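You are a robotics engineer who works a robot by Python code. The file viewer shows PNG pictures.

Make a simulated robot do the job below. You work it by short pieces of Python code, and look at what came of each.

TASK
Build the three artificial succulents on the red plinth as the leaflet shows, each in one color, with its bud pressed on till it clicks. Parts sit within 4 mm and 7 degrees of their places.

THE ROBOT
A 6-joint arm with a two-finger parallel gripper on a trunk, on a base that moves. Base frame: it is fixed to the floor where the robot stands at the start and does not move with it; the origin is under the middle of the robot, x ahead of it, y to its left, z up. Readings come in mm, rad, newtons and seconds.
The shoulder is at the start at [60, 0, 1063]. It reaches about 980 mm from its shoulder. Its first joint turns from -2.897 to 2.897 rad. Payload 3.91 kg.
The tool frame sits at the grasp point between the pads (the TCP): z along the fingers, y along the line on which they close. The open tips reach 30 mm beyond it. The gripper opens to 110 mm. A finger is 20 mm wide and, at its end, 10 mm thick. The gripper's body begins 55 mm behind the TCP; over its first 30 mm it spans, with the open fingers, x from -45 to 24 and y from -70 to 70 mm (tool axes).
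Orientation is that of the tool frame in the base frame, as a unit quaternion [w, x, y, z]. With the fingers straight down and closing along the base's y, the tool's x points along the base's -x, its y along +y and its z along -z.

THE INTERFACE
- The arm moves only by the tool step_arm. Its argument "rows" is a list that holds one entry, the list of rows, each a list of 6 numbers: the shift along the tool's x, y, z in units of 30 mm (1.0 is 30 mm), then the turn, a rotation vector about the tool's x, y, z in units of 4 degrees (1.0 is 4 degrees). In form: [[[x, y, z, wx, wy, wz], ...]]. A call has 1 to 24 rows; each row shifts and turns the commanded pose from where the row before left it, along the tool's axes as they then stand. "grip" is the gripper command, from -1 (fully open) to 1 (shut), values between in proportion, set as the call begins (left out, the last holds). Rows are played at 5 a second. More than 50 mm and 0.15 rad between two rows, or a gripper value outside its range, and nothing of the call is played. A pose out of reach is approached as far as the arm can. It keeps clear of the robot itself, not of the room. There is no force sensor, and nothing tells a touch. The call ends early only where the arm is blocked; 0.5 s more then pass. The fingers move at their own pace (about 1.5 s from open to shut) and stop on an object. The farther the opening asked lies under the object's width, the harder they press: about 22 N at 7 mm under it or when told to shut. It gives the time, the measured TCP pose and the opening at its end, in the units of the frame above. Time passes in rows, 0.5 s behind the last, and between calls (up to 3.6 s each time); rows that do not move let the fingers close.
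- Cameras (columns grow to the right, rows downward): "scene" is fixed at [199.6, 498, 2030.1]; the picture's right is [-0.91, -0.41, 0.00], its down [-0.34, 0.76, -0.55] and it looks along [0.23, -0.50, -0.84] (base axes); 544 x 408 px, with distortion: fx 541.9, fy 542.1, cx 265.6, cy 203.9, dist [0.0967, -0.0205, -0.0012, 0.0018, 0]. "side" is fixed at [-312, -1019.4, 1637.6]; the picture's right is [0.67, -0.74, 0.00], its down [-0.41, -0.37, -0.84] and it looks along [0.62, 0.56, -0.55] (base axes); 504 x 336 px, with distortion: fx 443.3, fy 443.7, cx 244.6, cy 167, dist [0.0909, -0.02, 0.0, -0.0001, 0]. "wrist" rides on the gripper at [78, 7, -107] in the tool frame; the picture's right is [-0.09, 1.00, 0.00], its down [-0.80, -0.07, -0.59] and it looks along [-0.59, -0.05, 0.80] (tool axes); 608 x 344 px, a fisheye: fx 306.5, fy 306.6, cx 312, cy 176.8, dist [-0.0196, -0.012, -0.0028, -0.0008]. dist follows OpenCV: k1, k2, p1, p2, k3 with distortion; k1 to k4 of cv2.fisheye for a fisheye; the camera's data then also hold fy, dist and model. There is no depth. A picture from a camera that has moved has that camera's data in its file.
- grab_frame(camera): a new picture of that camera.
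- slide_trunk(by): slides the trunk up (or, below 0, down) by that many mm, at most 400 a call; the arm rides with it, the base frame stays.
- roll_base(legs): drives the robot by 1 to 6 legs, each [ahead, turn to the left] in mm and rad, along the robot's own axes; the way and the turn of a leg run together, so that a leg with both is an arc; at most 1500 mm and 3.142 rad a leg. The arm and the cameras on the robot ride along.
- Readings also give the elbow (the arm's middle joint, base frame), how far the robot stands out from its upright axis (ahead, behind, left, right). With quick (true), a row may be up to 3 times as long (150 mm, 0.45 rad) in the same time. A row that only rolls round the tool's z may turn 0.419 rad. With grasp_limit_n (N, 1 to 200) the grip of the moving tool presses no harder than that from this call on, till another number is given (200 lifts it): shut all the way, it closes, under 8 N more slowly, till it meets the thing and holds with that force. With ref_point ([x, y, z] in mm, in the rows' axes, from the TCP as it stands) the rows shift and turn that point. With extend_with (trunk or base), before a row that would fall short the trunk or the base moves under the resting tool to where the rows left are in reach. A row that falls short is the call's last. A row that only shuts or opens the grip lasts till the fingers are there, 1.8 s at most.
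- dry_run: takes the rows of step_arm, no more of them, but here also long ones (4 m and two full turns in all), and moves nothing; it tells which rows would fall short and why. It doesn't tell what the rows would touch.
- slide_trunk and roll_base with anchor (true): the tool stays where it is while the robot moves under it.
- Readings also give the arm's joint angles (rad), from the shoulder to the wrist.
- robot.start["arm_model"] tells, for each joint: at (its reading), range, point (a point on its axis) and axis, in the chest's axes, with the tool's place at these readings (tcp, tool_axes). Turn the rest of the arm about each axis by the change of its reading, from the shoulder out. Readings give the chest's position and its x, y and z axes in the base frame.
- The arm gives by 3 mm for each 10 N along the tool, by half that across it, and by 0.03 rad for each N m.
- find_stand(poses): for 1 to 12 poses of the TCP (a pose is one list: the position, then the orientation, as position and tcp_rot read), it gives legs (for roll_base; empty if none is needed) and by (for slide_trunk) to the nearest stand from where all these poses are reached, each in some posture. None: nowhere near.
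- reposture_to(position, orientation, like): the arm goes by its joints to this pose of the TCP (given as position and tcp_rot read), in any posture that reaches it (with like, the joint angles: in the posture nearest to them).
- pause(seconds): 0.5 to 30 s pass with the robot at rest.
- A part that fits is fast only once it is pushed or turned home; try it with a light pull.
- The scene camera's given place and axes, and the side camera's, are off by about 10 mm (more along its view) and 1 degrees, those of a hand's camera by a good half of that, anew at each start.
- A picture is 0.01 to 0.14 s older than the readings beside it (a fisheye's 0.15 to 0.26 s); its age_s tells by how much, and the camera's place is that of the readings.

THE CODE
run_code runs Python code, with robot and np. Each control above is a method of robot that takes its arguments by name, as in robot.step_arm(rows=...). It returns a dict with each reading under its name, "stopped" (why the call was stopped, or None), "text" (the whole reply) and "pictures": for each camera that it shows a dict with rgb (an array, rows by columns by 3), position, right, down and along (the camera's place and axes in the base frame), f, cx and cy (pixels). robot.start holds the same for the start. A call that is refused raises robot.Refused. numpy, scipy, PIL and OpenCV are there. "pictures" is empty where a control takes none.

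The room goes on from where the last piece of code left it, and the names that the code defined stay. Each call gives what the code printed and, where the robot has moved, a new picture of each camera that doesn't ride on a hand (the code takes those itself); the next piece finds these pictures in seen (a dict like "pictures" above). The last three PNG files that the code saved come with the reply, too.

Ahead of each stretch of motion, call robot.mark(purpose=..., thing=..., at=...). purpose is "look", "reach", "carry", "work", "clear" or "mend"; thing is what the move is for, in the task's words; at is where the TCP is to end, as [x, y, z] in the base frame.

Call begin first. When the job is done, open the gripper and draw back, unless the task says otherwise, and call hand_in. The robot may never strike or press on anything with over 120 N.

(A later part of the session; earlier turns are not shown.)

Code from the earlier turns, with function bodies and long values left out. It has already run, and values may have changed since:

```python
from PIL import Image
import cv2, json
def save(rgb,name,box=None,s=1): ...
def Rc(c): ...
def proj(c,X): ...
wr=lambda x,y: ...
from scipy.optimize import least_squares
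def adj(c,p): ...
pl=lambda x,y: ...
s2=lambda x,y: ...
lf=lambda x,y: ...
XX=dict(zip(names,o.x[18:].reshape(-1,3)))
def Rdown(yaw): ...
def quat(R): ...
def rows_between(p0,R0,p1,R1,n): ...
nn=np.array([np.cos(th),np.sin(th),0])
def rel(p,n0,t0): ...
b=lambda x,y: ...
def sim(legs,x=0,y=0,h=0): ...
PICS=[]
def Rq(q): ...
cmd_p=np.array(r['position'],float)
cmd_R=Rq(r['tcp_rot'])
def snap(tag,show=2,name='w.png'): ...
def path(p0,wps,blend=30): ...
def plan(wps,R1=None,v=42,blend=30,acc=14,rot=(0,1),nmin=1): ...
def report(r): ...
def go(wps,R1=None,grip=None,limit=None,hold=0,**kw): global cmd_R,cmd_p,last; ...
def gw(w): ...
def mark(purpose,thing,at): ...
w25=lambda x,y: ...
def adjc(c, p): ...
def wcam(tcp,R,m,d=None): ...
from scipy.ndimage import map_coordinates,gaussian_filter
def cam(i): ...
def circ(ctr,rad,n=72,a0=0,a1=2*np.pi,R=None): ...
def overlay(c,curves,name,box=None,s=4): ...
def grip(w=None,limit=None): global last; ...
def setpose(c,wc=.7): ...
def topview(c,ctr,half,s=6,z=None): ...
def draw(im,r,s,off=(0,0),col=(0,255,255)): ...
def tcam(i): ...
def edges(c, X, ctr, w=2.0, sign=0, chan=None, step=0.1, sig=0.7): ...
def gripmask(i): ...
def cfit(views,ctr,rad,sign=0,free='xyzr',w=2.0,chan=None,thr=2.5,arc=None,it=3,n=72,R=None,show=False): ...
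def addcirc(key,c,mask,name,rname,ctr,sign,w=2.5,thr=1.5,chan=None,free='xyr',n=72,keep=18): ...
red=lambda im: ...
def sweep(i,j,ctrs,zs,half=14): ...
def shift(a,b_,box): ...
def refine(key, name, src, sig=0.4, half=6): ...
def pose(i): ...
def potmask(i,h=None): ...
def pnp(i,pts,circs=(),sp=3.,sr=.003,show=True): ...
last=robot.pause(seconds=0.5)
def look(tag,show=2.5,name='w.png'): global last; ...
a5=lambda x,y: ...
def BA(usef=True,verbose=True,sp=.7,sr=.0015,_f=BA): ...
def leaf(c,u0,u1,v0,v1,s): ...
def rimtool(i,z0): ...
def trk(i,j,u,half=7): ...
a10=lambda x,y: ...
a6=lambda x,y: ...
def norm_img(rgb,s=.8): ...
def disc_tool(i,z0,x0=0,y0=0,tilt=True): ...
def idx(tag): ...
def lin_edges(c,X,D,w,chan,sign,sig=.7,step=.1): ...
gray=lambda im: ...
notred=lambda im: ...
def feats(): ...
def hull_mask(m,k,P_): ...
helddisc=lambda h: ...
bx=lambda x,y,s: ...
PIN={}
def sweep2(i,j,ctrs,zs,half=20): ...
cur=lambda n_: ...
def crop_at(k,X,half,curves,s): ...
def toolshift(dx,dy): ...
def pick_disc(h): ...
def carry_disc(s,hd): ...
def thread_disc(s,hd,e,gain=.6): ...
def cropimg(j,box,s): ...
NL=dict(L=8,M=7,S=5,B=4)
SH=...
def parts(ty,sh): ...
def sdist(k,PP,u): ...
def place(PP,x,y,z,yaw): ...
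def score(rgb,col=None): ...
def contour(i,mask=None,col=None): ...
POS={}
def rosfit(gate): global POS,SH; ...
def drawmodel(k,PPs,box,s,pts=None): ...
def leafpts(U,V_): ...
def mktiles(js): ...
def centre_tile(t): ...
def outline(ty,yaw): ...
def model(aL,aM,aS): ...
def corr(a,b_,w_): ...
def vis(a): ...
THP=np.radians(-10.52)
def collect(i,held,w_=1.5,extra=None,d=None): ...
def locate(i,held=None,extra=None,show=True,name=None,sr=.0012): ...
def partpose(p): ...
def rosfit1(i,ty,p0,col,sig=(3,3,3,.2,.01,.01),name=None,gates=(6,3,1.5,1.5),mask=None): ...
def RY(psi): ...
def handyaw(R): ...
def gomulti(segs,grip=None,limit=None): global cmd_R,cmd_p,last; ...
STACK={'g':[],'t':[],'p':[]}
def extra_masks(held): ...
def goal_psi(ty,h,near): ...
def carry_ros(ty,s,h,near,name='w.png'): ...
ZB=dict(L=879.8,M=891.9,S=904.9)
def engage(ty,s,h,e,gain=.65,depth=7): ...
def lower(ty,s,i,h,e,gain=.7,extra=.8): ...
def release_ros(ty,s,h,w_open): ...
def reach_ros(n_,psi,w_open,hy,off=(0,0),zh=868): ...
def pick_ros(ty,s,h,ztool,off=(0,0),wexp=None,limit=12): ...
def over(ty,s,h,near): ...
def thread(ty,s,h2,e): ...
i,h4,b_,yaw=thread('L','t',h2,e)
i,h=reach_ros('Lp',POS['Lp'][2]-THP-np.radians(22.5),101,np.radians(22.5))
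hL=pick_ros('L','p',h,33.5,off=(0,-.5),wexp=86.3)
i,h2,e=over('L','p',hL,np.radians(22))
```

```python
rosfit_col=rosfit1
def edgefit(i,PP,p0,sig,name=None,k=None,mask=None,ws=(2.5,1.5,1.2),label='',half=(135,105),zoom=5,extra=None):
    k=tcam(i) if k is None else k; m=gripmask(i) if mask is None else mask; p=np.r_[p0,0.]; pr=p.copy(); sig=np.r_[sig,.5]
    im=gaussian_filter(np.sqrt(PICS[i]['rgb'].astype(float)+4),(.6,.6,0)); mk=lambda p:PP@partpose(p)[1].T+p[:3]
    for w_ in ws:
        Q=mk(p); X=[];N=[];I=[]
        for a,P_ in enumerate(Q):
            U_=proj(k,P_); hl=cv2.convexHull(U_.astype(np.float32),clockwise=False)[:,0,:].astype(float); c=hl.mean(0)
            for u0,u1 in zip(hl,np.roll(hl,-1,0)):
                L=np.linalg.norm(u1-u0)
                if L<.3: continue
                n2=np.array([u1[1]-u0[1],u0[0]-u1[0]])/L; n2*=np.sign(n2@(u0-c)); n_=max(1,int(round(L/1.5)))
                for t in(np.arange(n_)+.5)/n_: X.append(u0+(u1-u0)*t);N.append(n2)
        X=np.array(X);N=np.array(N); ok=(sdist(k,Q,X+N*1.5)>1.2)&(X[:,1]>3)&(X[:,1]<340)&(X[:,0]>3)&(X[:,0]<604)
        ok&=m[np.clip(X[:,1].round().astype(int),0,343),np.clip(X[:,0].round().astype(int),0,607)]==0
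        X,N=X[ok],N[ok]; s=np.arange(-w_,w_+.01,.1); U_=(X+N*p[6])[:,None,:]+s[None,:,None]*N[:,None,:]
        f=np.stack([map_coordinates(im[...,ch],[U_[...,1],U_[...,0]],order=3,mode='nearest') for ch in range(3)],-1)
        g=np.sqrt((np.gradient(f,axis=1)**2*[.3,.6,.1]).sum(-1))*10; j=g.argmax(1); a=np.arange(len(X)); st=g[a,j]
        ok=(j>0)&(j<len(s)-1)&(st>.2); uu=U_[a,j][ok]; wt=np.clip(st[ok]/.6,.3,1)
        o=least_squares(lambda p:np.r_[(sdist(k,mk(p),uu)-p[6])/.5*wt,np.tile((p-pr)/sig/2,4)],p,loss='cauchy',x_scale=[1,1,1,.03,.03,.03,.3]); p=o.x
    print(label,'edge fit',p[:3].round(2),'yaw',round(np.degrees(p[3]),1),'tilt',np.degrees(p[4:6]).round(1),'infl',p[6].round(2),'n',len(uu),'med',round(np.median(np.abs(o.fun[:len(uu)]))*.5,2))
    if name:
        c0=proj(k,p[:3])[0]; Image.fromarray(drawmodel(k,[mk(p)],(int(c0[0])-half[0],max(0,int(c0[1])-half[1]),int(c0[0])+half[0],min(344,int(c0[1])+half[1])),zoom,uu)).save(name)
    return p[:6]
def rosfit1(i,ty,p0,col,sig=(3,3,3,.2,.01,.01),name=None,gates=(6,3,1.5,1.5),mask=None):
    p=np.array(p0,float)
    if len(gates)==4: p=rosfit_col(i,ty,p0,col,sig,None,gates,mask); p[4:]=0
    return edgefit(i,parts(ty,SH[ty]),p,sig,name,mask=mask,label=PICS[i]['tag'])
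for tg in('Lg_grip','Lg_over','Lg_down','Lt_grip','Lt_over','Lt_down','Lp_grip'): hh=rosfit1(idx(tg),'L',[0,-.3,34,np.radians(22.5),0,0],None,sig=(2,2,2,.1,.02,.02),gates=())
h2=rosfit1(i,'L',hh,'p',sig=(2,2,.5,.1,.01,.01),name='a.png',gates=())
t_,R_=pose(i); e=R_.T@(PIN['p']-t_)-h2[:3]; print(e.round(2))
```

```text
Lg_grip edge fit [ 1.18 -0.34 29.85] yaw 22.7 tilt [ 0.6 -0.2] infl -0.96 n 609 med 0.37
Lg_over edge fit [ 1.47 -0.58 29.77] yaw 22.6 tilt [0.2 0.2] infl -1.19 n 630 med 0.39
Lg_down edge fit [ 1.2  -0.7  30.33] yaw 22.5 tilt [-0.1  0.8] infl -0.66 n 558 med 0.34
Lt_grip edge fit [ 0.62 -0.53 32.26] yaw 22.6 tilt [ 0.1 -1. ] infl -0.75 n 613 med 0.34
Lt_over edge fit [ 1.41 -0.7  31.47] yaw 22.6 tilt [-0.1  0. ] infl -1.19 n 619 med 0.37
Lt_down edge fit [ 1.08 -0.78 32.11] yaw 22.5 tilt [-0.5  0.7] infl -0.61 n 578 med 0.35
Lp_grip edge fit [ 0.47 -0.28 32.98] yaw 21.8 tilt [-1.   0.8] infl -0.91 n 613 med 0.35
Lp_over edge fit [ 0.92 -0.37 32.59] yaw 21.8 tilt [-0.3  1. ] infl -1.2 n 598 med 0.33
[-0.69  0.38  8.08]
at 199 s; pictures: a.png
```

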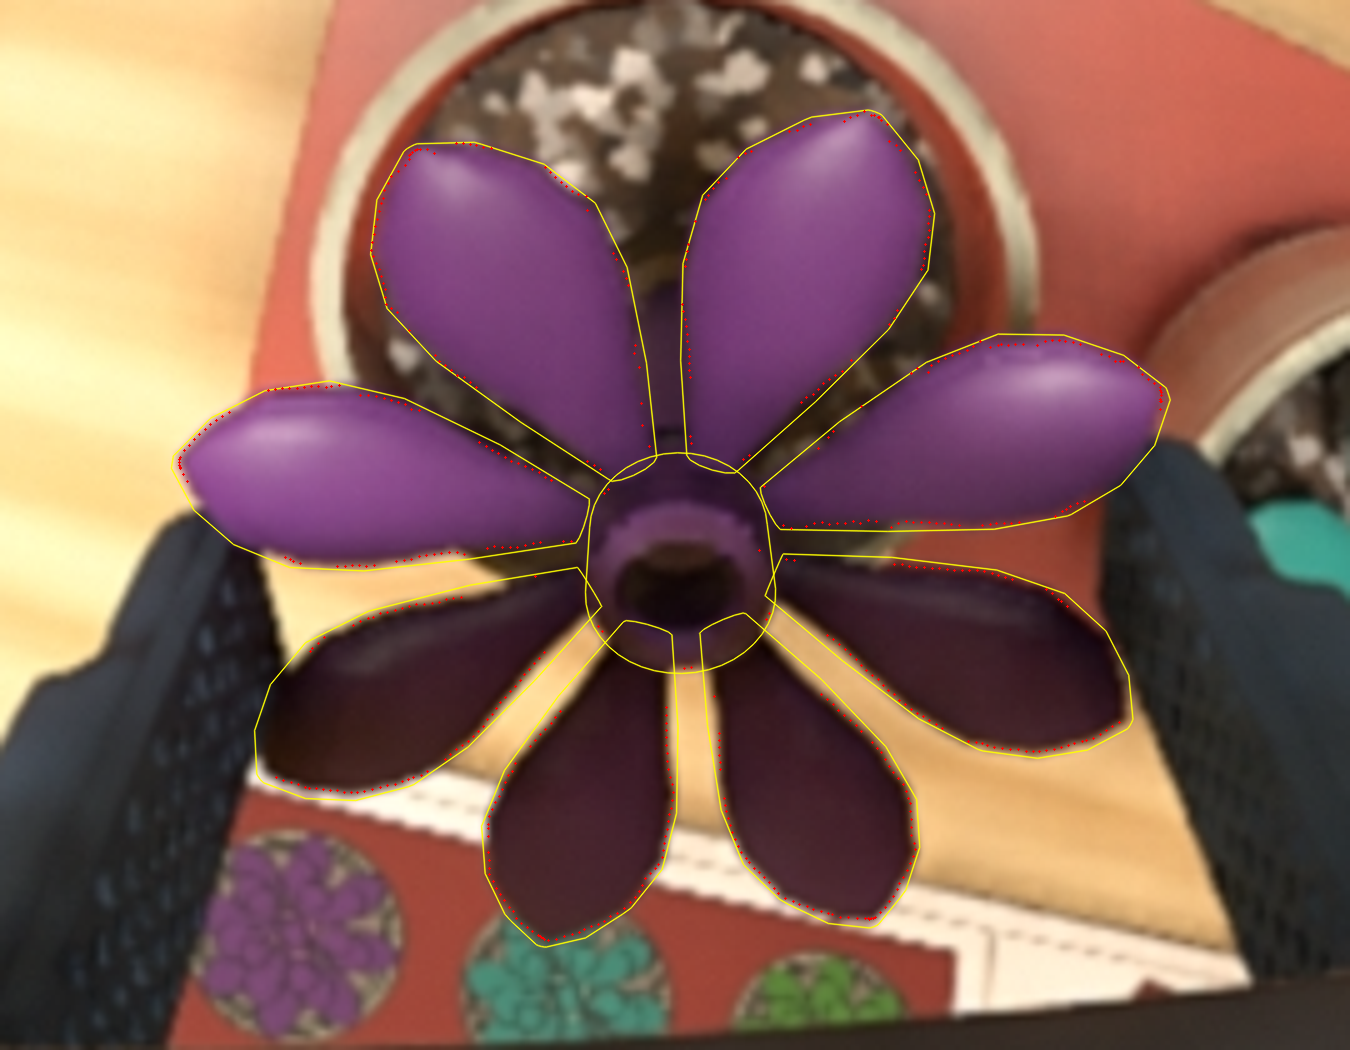

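```python
def rosfit1(i,ty,p0,col,sig=(3,3,3,.2,.01,.01),name=None,gates=(6,3,1.5,1.5),mask=None):
    p=np.array(p0,float); sig=np.array(sig,float)
    if len(gates)==4: p=rosfit_col(i,ty,p0,col,sig,None,gates,mask); p[4:]=0
    sig[2]=.03
    return edgefit(i,parts(ty,SH[ty]),p,sig,name,mask=mask,label=PICS[i]['tag'])
h2=rosfit1(i,'L',hL,'p',sig=(2,2,.5,.1,.01,.01),gates=())
e=R_.T@(PIN['p']-t_)-h2[:3]; print(e.round(2))
def thread(ty,s,h2,e):
    i,h3,e=engage(ty,s,h2,e)
    assert e[2]<-4.5 and np.hypot(*e[:2])<2.3 and abs(h3[0]-h2[0])<.8 and np.abs(h3[4:]-h2[4:]).max()<.04
    return lower(ty,s,i,h3,e)
ZB['L']=881.
i,h4,b_,yaw=thread('L','p',h2,e)
```

```text
Lp_over edge fit [ 0.9  -0.36 32.64] yaw 21.9 tilt [-0.2  1. ] infl -1.19 n 599 med 0.32
[-0.66  0.37  8.04]
t=200.4 pos=[496.9, -74.0, 954.0] err=[-0.7  1.4 -4.7] rerr=[-0.0002  0.002  -0.0039] w=85.6 stop=None chestz=1062.8
Lp_on edge fit [ 0.86 -0.33 32.64] yaw 21.8 tilt [-0.4  0.6] infl -1.21 n 583 med 0.29
Lp_on true [496.48 -75.32 955.36] -cmd [-1.12  0.08 -3.31] -read [-0.32 -1.32  1.06] rot [ 0.0009  0.0017 -0.003 ] {'rimg': (37, 0.2), 'rimt': (26, 0.01), 'rimp': (44, 0.0), 'plAplB': (23, 0.1), 'plBplC': (80, -0.07), 'plCplD': (4, 0.16)}
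to pin (tool) [-1.97  0.82 -7.68]
t=203.2 pos=[497.6, -73.5, 915.3] err=[-1.2  1.  -0.8] rerr=[ 0.0004 -0.004  -0.0039] w=85.5 stop=None chestz=1062.9
Lp_down edge fit [ 0.65 -0.16 32.64] yaw 21.6 tilt [0.3 2.5] infl -0.66 n 548 med 0.35
Lp_down true [498.37 -74.27 917.45] -cmd [-0.46  0.27  1.31] -read [ 0.67 -0.77  2.15] rot [ 0.0025 -0.002  -0.0032] {'rimg': (47, 0.07), 'rimt': (23, 0.0), 'rimp': (38, 0.01), 'plAplB': (19, 0.16), 'plBplC': (80, -0.0), 'plDplA': (7, -0.09)}
base [497.83 -74.48 884.81] off [0.41 0.11] yaw err -1.0
at 204 s; pictures: scene, side, w.png, a.png
```

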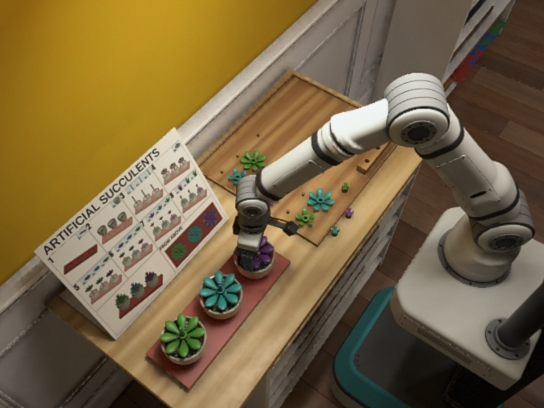

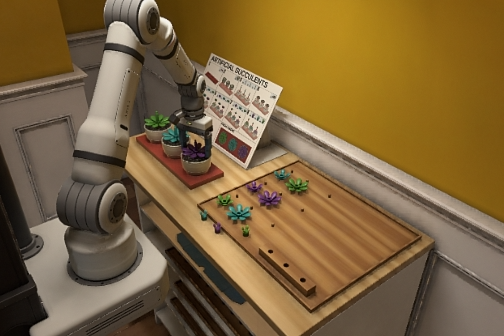

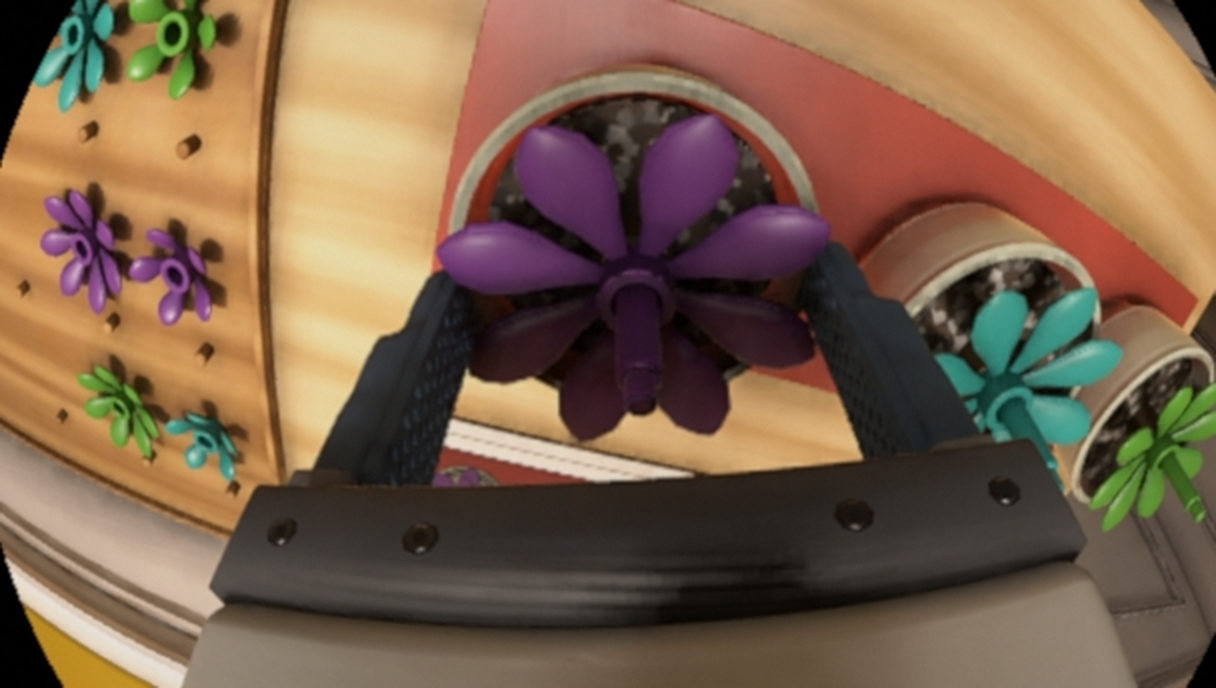

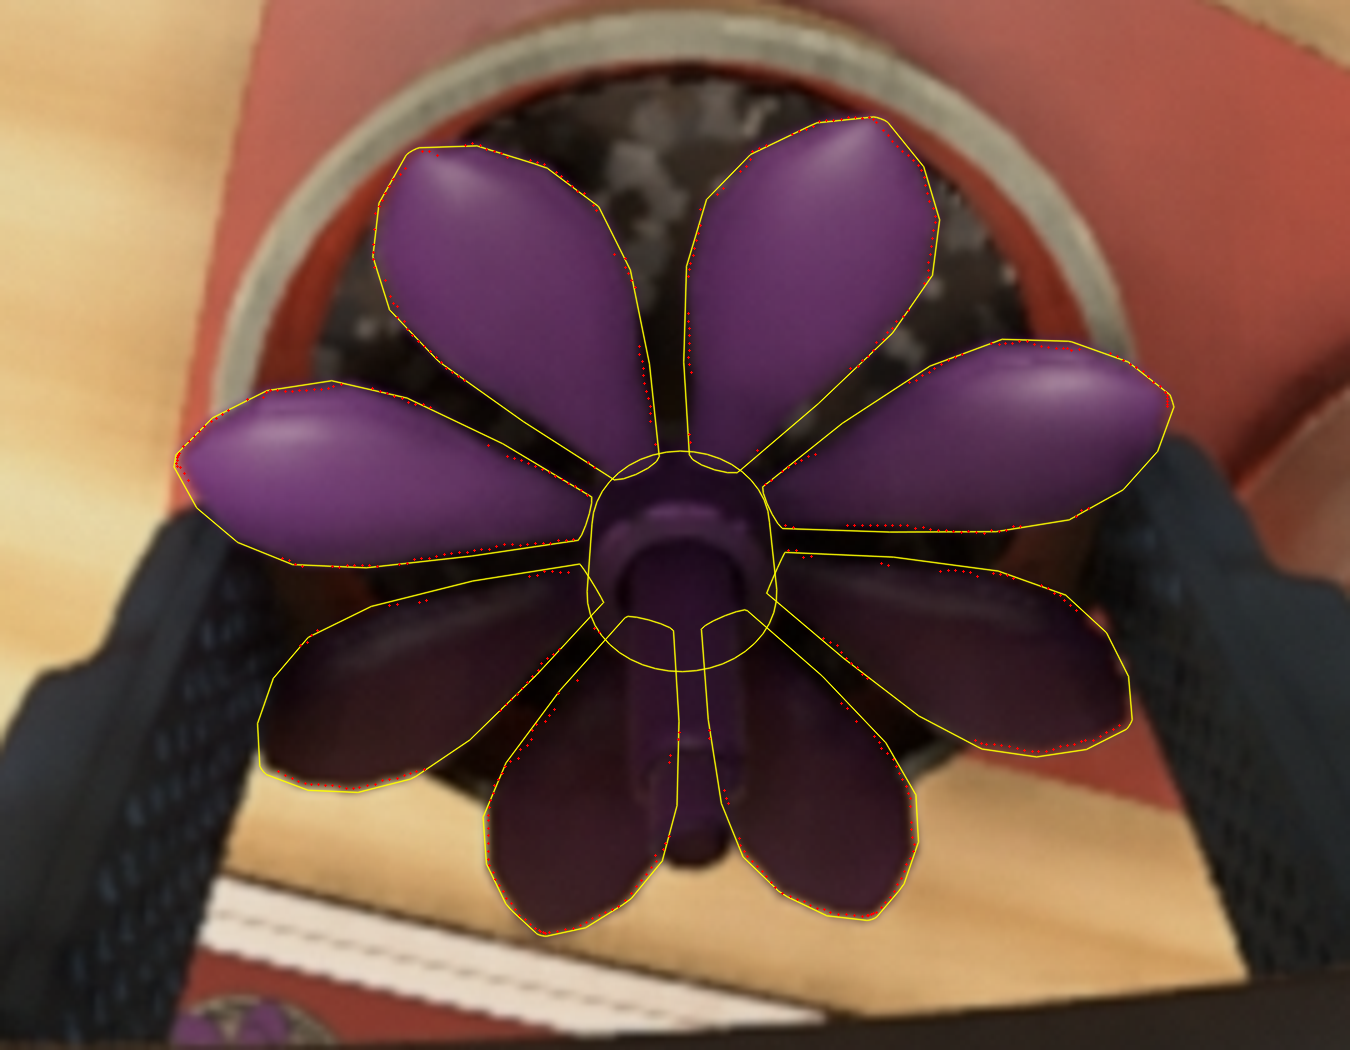

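```python
import inspect
def rob(r): return np.sign(r)*np.sqrt(np.log1p(r*r))
def edgefit(i,PP,p0,sig,name=None,k=None,mask=None,ws=(2.5,1.5,1.2),label='',half=(135,105),zoom=5,extra=None,pr0=None):
    k=tcam(i) if k is None else k; m=gripmask(i) if mask is None else mask; p=np.r_[p0,0.]; pr=p.copy() if pr0 is None else np.r_[pr0,0.]; sig=np.r_[sig,.5]
    im=gaussian_filter(np.sqrt(PICS[i]['rgb'].astype(float)+4),(.6,.6,0)); mk=lambda p:PP@partpose(p)[1].T+p[:3]
    for w_ in ws:
        Q=mk(p); X=[];N=[];I=[]
        for a,P_ in enumerate(Q):
            U_=proj(k,P_); hl=cv2.convexHull(U_.astype(np.float32),clockwise=False)[:,0,:].astype(float); c=hl.mean(0)
            for u0,u1 in zip(hl,np.roll(hl,-1,0)):
                L=np.linalg.norm(u1-u0)
                if L<.3: continue
                n2=np.array([u1[1]-u0[1],u0[0]-u1[0]])/L; n2*=np.sign(n2@(u0-c)); n_=max(1,int(round(L/1.5)))
                for t in(np.arange(n_)+.5)/n_: X.append(u0+(u1-u0)*t);N.append(n2)
        X=np.array(X);N=np.array(N); ok=(sdist(k,Q,X+N*1.5)>1.2)&(X[:,1]>3)&(X[:,1]<340)&(X[:,0]>3)&(X[:,0]<604)
        ok&=m[np.clip(X[:,1].round().astype(int),0,343),np.clip(X[:,0].round().astype(int),0,607)]==0
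        X,N=X[ok],N[ok]; s=np.arange(-w_,w_+.01,.1); U_=(X+N*p[6])[:,None,:]+s[None,:,None]*N[:,None,:]
        f=np.stack([map_coordinates(im[...,ch],[U_[...,1],U_[...,0]],order=3,mode='nearest') for ch in range(3)],-1)
        g=np.sqrt((np.gradient(f,axis=1)**2*[.3,.6,.1]).sum(-1))*10; j=g.argmax(1); a=np.arange(len(X)); st=g[a,j]
        ok=(j>0)&(j<len(s)-1)&(st>.2); uu=U_[a,j][ok]; wt=np.clip(st[ok]/.6,.3,1)
        o=least_squares(lambda p:np.r_[rob((sdist(k,mk(p),uu)-p[6])/.5*wt),(p-pr)/sig],p,x_scale=[1,1,1,.03,.03,.03,.3]); p=o.x
    print(label,'edge fit',p[:3].round(2),'yaw',round(np.degrees(p[3]),1),'tilt',np.degrees(p[4:6]).round(1),'infl',p[6].round(2),'n',len(uu),'med',round(np.median(np.abs(o.fun[:len(uu)]))*.5,2))
    if name:
        c0=proj(k,p[:3])[0]; Image.fromarray(drawmodel(k,[mk(p)],(int(c0[0])-half[0],max(0,int(c0[1])-half[1]),int(c0[0])+half[0],min(344,int(c0[1])+half[1])),zoom,uu)).save(name)
    return p[:6]
h4c=h4.copy(); h4c[0]-=.8; h4c[2]+=2.2
b_=release_ros('L','p',h4c,101)
```

```text
t=204.5 pos=[498.4, -73.1, 911.2] err=[-0.4  1.4 -4.9] rerr=[-0.0022  0.0018 -0.0039] w=101.3 stop=None chestz=1062.7
Lp_rel edge fit [-0.05  0.52 34.83] yaw 21.6 tilt [1.5 4.1] infl 0.15 n 225 med 0.28
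Lp_rel true [499.04 -74.13 912.42] -cmd [ 0.21  0.42 -3.72] -read [ 0.64 -1.03  1.22] rot [-0.0009  0.0056 -0.0027] {'rimg': (36, 0.01), 'rimt': (20, 0.15), 'rimp': (40, 0.01), 'plAplB': (18, -0.01), 'plBplC': (80, -0.01), 'plDplA': (10, -0.04)}
released: base [498.79 -73.64 877.59] off [1.37 0.95] yaw err -0.9
at 205 s; pictures: scene, side, b.png
```

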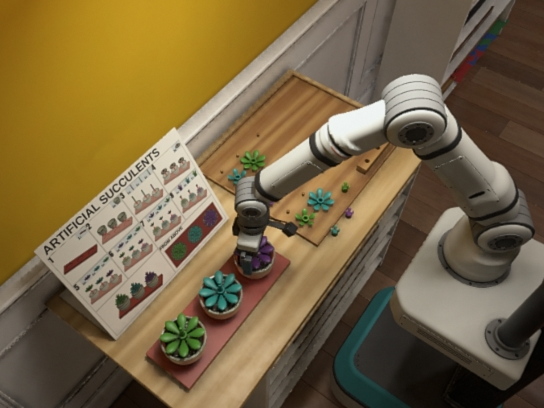

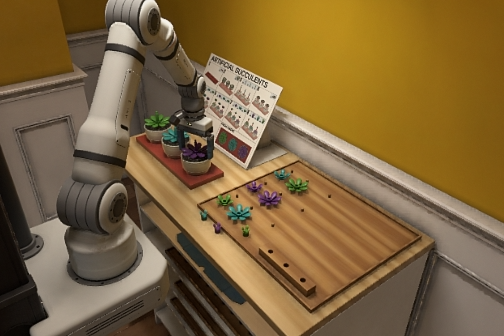

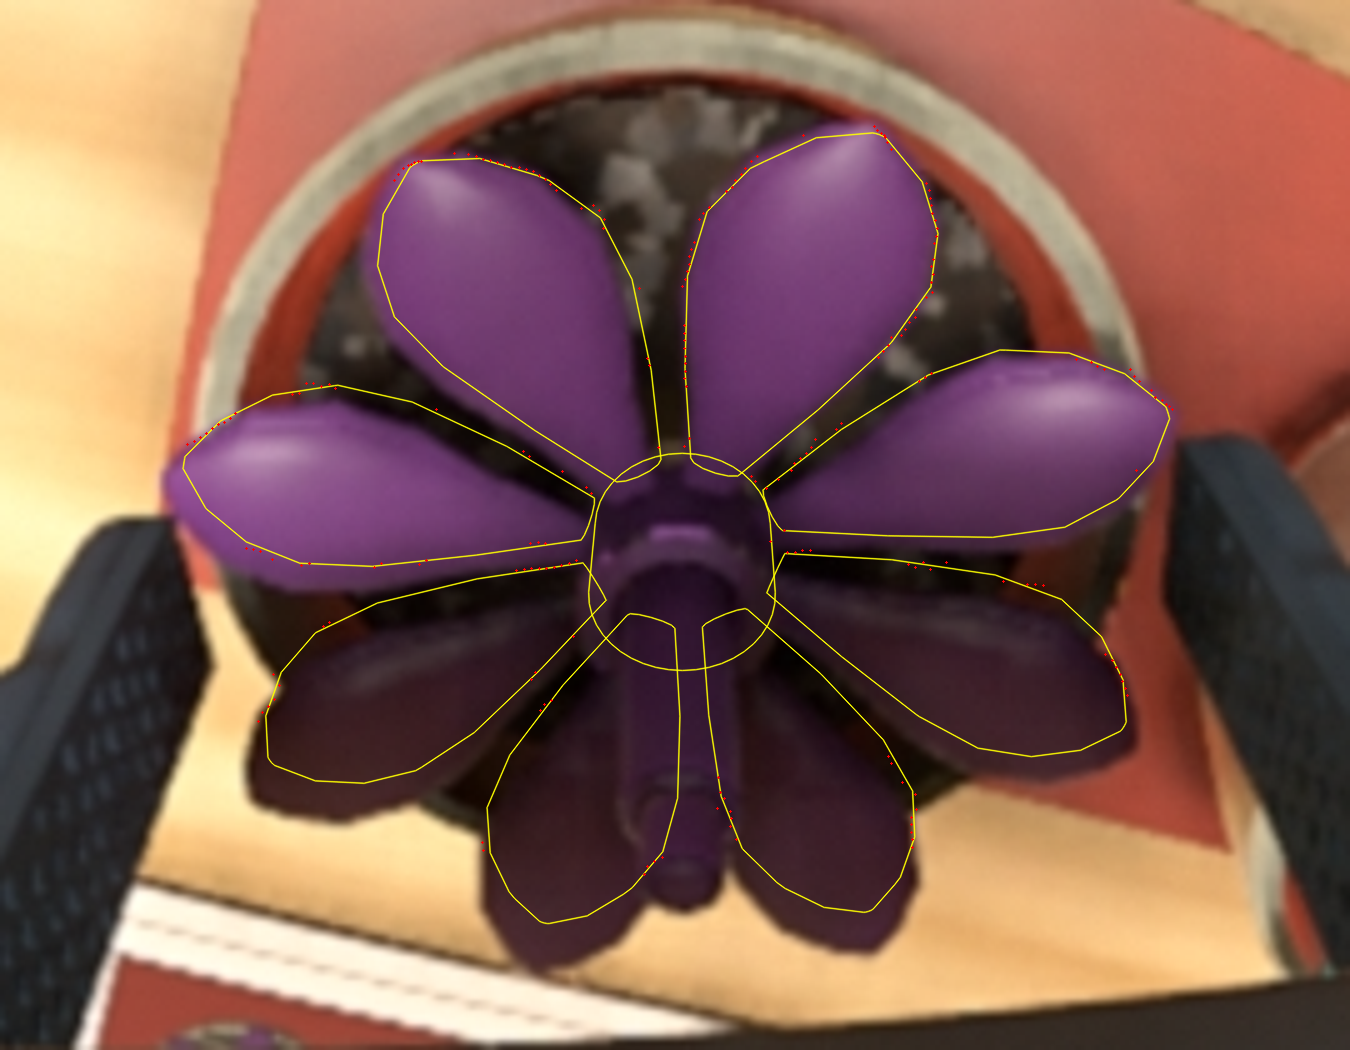

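```python
i=len(PICS)-1
hh=edgefit(i,parts('L',SH['L']),[0,0.3,30.2,np.radians(21.6),0,0],(2,2,1.5,.1,.02,.02),'b.png',ws=(3,2,1.5,1.2))
t_,R_=locate(i,None,extra_masks(('L',hh))); b_=t_+R_@hh[:3]; print(b_, (b_-XX['rimp'])[:2], np.degrees(handyaw(R_)+hh[3]))
STACK['p'][-1]=('L',882.3,handyaw(R_)+hh[3]+THP); print(STACK)
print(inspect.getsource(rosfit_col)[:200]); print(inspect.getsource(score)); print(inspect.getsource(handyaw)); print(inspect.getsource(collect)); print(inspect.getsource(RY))
```

```text
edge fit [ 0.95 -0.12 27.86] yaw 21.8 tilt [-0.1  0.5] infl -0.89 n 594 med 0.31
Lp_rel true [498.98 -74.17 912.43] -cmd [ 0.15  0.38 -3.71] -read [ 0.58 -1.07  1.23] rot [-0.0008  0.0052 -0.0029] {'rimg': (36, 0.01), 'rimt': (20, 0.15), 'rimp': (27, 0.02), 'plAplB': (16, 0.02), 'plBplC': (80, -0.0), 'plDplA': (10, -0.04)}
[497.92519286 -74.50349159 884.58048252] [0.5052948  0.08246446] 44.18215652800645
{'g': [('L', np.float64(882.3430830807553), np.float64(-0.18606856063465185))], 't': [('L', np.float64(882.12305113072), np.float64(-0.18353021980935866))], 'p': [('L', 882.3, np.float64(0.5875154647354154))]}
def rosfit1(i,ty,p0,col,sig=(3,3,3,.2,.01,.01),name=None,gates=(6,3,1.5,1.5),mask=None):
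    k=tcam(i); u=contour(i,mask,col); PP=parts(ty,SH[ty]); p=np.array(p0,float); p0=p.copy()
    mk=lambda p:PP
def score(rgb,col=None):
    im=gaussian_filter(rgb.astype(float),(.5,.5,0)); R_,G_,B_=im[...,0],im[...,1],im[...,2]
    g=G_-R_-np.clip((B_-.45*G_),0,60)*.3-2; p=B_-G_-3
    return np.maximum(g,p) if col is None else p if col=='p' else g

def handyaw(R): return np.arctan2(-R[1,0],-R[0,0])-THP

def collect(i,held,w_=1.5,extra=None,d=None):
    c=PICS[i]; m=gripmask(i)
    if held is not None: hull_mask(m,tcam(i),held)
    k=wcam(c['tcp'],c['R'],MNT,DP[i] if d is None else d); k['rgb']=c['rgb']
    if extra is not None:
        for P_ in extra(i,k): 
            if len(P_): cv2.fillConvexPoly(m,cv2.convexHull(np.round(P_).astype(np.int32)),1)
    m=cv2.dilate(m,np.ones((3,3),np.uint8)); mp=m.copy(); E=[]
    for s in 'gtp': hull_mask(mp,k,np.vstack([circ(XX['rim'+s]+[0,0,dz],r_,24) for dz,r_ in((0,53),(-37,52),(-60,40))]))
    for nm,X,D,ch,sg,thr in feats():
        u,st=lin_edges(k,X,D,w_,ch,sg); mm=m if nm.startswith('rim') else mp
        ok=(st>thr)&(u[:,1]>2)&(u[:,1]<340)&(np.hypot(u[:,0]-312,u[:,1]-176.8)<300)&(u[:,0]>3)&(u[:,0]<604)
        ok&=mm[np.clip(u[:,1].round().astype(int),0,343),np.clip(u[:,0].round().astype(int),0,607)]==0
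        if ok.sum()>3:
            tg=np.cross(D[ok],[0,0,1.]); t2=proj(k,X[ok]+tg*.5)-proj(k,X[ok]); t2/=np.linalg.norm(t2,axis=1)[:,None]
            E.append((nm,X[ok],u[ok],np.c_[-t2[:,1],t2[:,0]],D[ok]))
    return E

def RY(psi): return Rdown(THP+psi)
at 205 s; pictures: b.png
```

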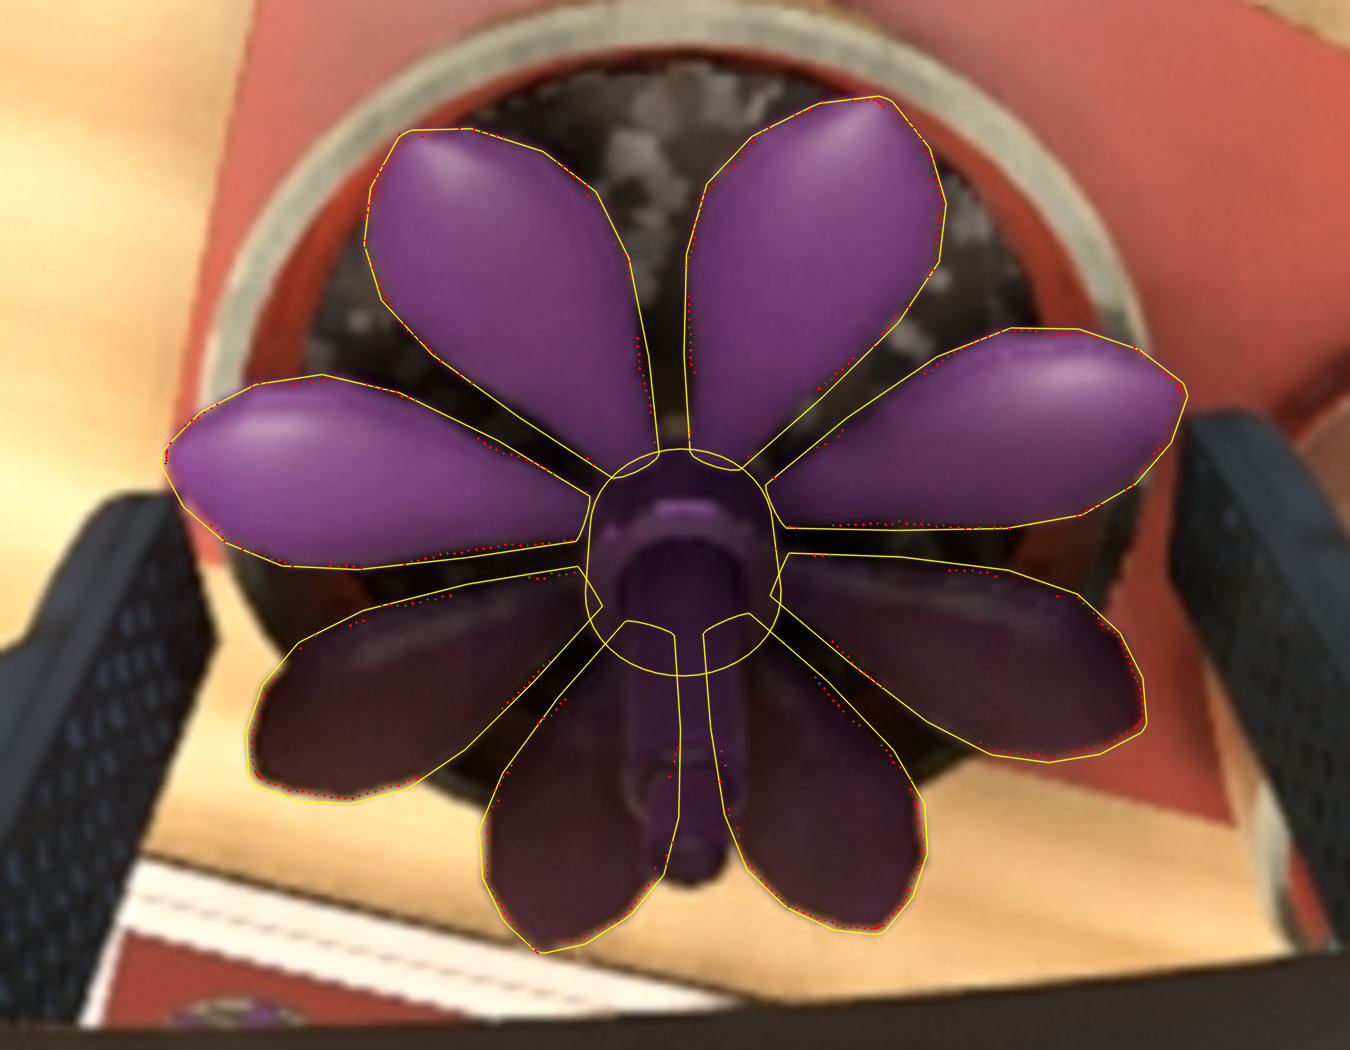

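```python
STACK['p'][-1]=('L',882.3,np.radians(-.8)+THP)
from scipy.spatial import cKDTree
def finger_pts(Q,psi,w):
    R=RY(psi); P=np.array([[x,s*(w/2+t),0] for s in(-1,1) for x in np.linspace(-10,10,11) for t in(0,3,6,9,11.5)])
    return (P@R.T)[:,:2]+Q[:2]
left=['Mg','Mt','Mp','Sg','St','Sp']
def clearance(n_,psi,w,off,others):
    Q=np.r_[POS[n_][:2],0]-RY(psi)@np.r_[off,0]; F=finger_pts(Q,psi,w); out={}
    for m in others:
        if m==n_: continue
        P=place(parts(m[0],SH[m[0]]),*POS[m][:2],0,POS[m][2]).reshape(-1,3)[:,:2]; out[m]=cKDTree(P).query(F)[0].min()
    for m in ['Mg','Mt','Mp','Sg','St','Sp']:
        out['peg'+m]=np.linalg.norm(F-(POS[m][:2]+52*nn[:2]),axis=1).min()-3.5
    k=sorted(out,key=out.get)[:2]; return {a:round(out[a],1) for a in k}
for n_ in ['Mg','Mt','Mp']:
    for hy,oy in((12.857,2.3),(38.571,-2.3)):
        for k in range(-2,3):
            psi=np.degrees(POS[n_][2]-THP)-hy+k*360/7
            if abs(psi)<70: print(n_,'hy',hy,'psi',round(psi,1),clearance(n_,np.radians(psi),84,(0,oy),left))
# expected width
for ty in 'MS':
    per=2*np.pi/NL[ty]; P=place(parts(ty,SH[ty]),0,0,0,np.pi/2).reshape(-1,3); m=np.abs(P[:,0])<10.0
    a=P[m][P[m][:,1].argmax()]; b=P[m][P[m][:,1].argmin()]; print(ty,a.round(1),b.round(1),a[1]-b[1])
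```

```text
Mg hy 12.857 psi -31.3 {'St': np.float64(6.2), 'pegMg': np.float64(33.3)}
Mg hy 12.857 psi 20.1 {'St': np.float64(0.0), 'pegSp': np.float64(42.7)}
Mg hy 38.571 psi -57.0 {'pegMg': np.float64(15.0), 'pegMp': np.float64(20.9)}
Mg hy 38.571 psi -5.6 {'St': np.float64(0.4), 'pegSt': np.float64(37.0)}
Mg hy 38.571 psi 45.8 {'St': np.float64(17.7), 'pegMg': np.float64(22.7)}
Mt hy 12.857 psi -65.8 {'pegMt': np.float64(8.1), 'Mp': np.float64(27.8)}
Mt hy 12.857 psi -14.4 {'Sg': np.float64(0.7), 'pegSg': np.float64(35.8)}
Mt hy 12.857 psi 37.1 {'Sg': np.float64(7.5), 'pegMt': np.float64(30.4)}
Mt hy 38.571 psi -40.1 {'Sg': np.float64(9.1), 'pegMt': np.float64(28.3)}
Mt hy 38.571 psi 11.4 {'Sg': np.float64(0.2), 'pegMt': np.float64(46.8)}
Mt hy 38.571 psi 62.8 {'pegMt': np.float64(10.1), 'Sg': np.float64(28.0)}
Mp hy 12.857 psi -48.8 {'pegMp': np.float64(20.9), 'Sp': np.float64(22.3)}
Mp hy 12.857 psi 2.7 {'Sp': np.float64(0.2), 'pegSp': np.float64(45.6)}
Mp hy 12.857 psi 54.1 {'pegMp': np.float64(17.0), 'pegMt': np.float64(23.6)}
Mp hy 38.571 psi -23.1 {'Sp': np.float64(2.9), 'pegSp': np.float64(29.4)}
Mp hy 38.571 psi 28.4 {'Sp': np.float64(5.0), 'pegMp': np.float64(35.1)}
M [ 0.  37.7 16.9] [ -9.8 -33.1  13.4] 70.74219786093471
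S [ 0.  28.5 19. ] [  7.7 -22.5  13.9] 51.035097844605765
at 205 s; pictures: none, as the robot has not moved
```

```python
def pick_ros(ty,s,h,ztool,off=(0,0),wexp=None,limit=12,w_pre=None):
    T=cmd_p+cmd_R@np.array([(h[0]-off[0])*.8,(h[1]-off[1])*.8,h[2]-ztool])
    go([[T[0],T[1],cmd_p[2]-10],T],None,v=9,acc=5,blend=7,grip=None if w_pre is None else gw(w_pre))
    grip(None,limit=limit)
    c=snap(f'{ty}{s}_grip',0); setpose(c,.5); i=len(PICS)-1
    h2=rosfit1(i,ty,[off[0],off[1],ztool-.5,h[3],0,0],'p' if s=='p' else 'g',sig=(3,3,1.5,.2,.03,.03),name='b.png')
    if wexp: assert abs(last['width']-wexp)<3
    return h2
psi=np.radians(-31.3); hy=POS['Mg'][2]-THP-psi-2*np.pi/7
print(np.degrees(hy))
i,h=reach_ros('Mg',psi,101,hy,off=(0,2.3))
```

```text
12.849209383107318
t=207.7 pos=[651.4, -376.0, 863.1] err=[ 0.3  0.6 -4.9] rerr=[-0.0033 -0.003  -0.0003] w=101.3 stop=None chestz=1062.8
M in tool [ 0.14  0.67 59.22] yaw 12.7 tilt [0.  1.1] n 506 med 0.34
Mg_hover edge fit [-0.55  0.76 59.22] yaw 12.9 tilt [ 0.2 -0.2] infl 0.04 n 422 med 0.26
at 208 s; pictures: scene, side, w.png, a.png
```

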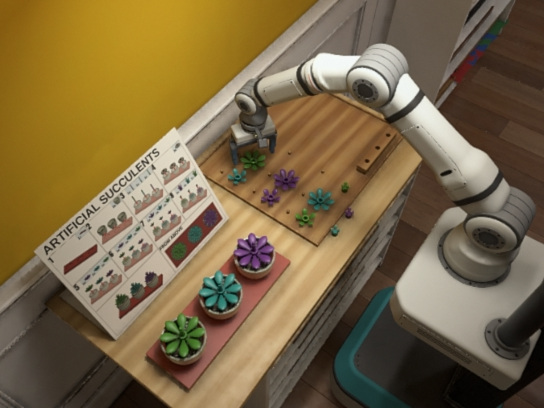

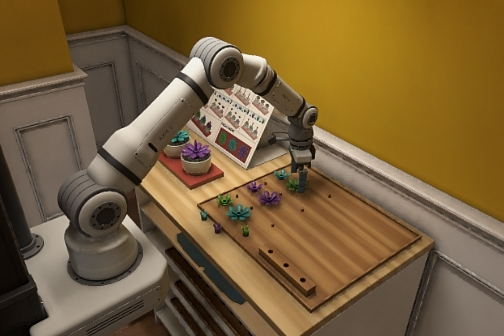

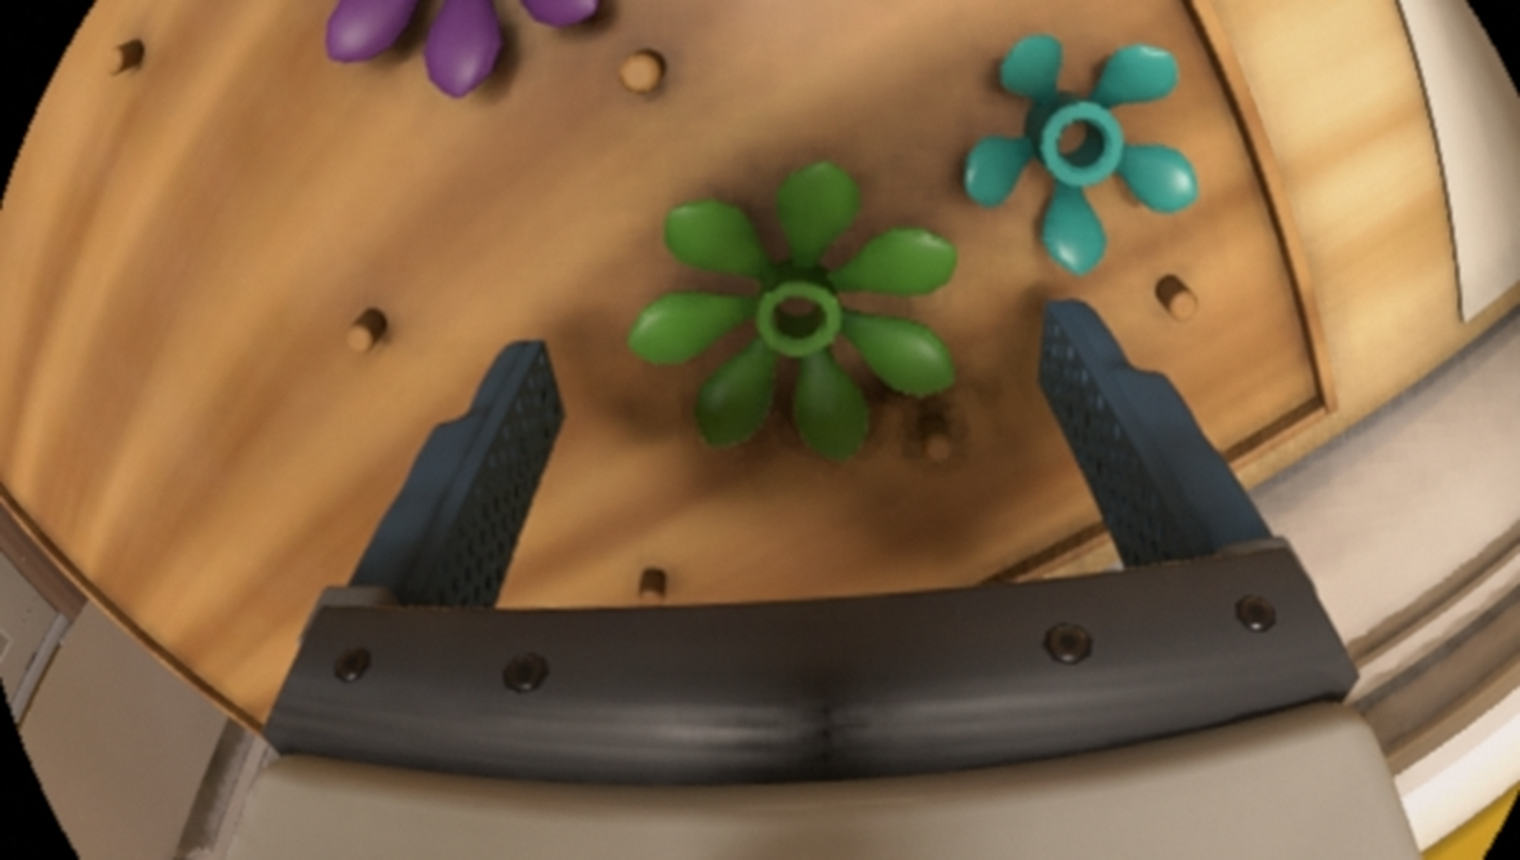

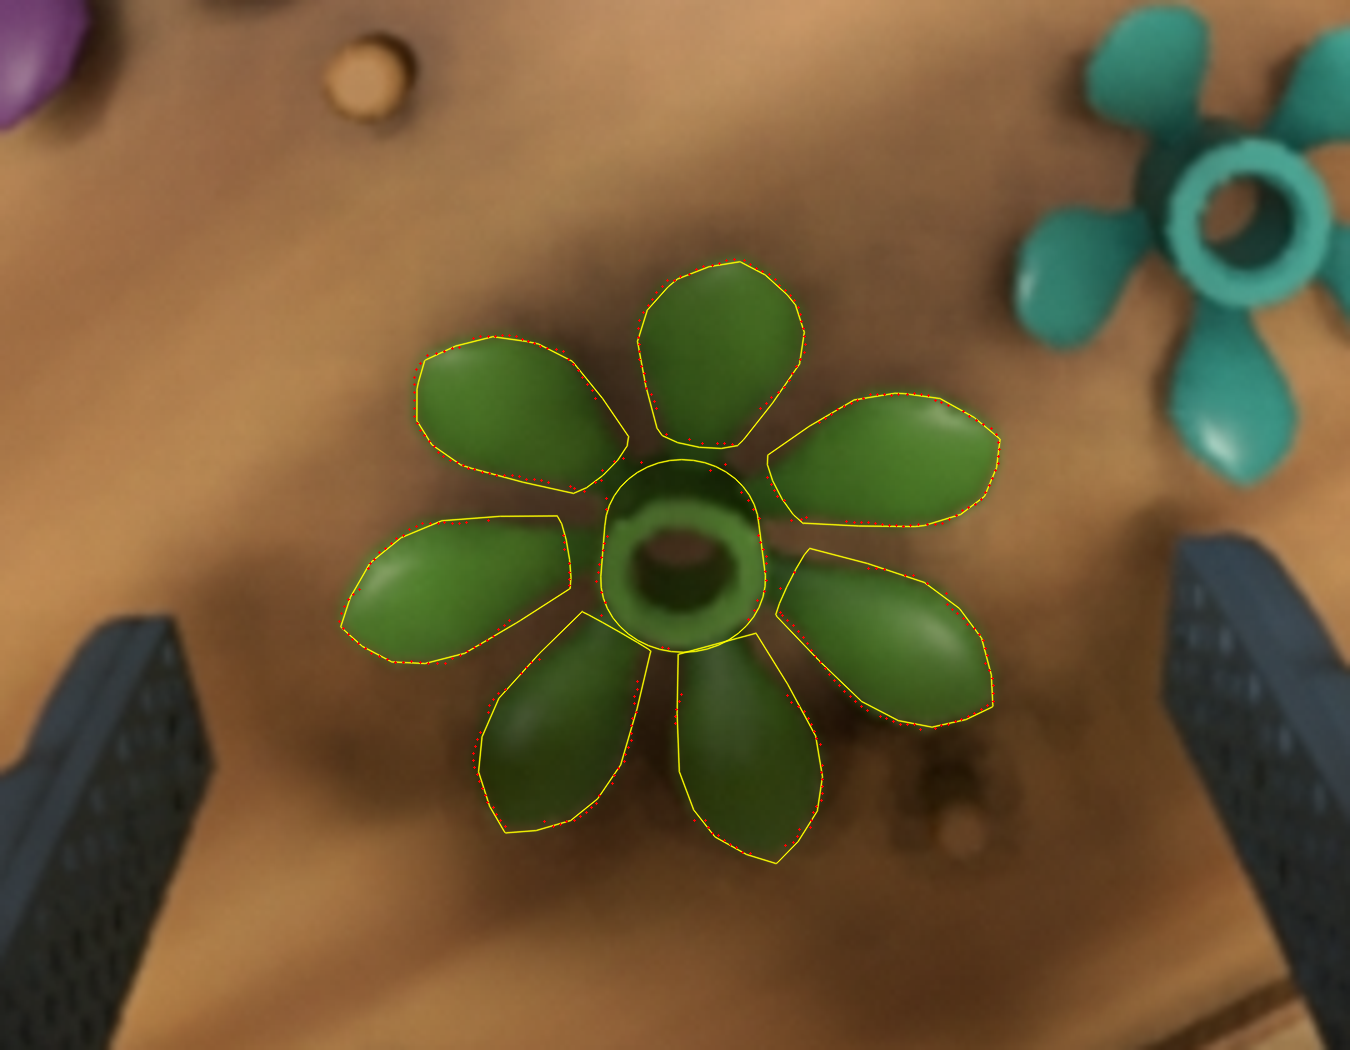

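```python
hM=pick_ros('M','g',h,39,(0,2.3),70.7,limit=12,w_pre=84)
save(PICS[-1]['rgb'],'w.png',None,2.5)
```

```text
t=209.3 pos=[650.0, -375.7, 844.2] err=[-0.6  2.2 -3.6] rerr=[-0.0033 -0.003  -0.0003] w=86.2 stop=None chestz=1061.9
t=210.6 pos=[650.4, -375.9, 844.4] err=[-0.2  2.  -3.4] rerr=[-0.0033 -0.003  -0.0003] w=70.0 stop=None chestz=1061.9
M in tool [ 1.08  1.9  38.79] yaw 12.3 tilt [-0.7  1.8] n 458 med 0.37
Mg_grip edge fit [ 0.69  2.17 38.78] yaw 12.7 tilt [0.2 1.2] infl -0.02 n 372 med 0.26
at 211 s; pictures: scene, side, b.png, w.png
```

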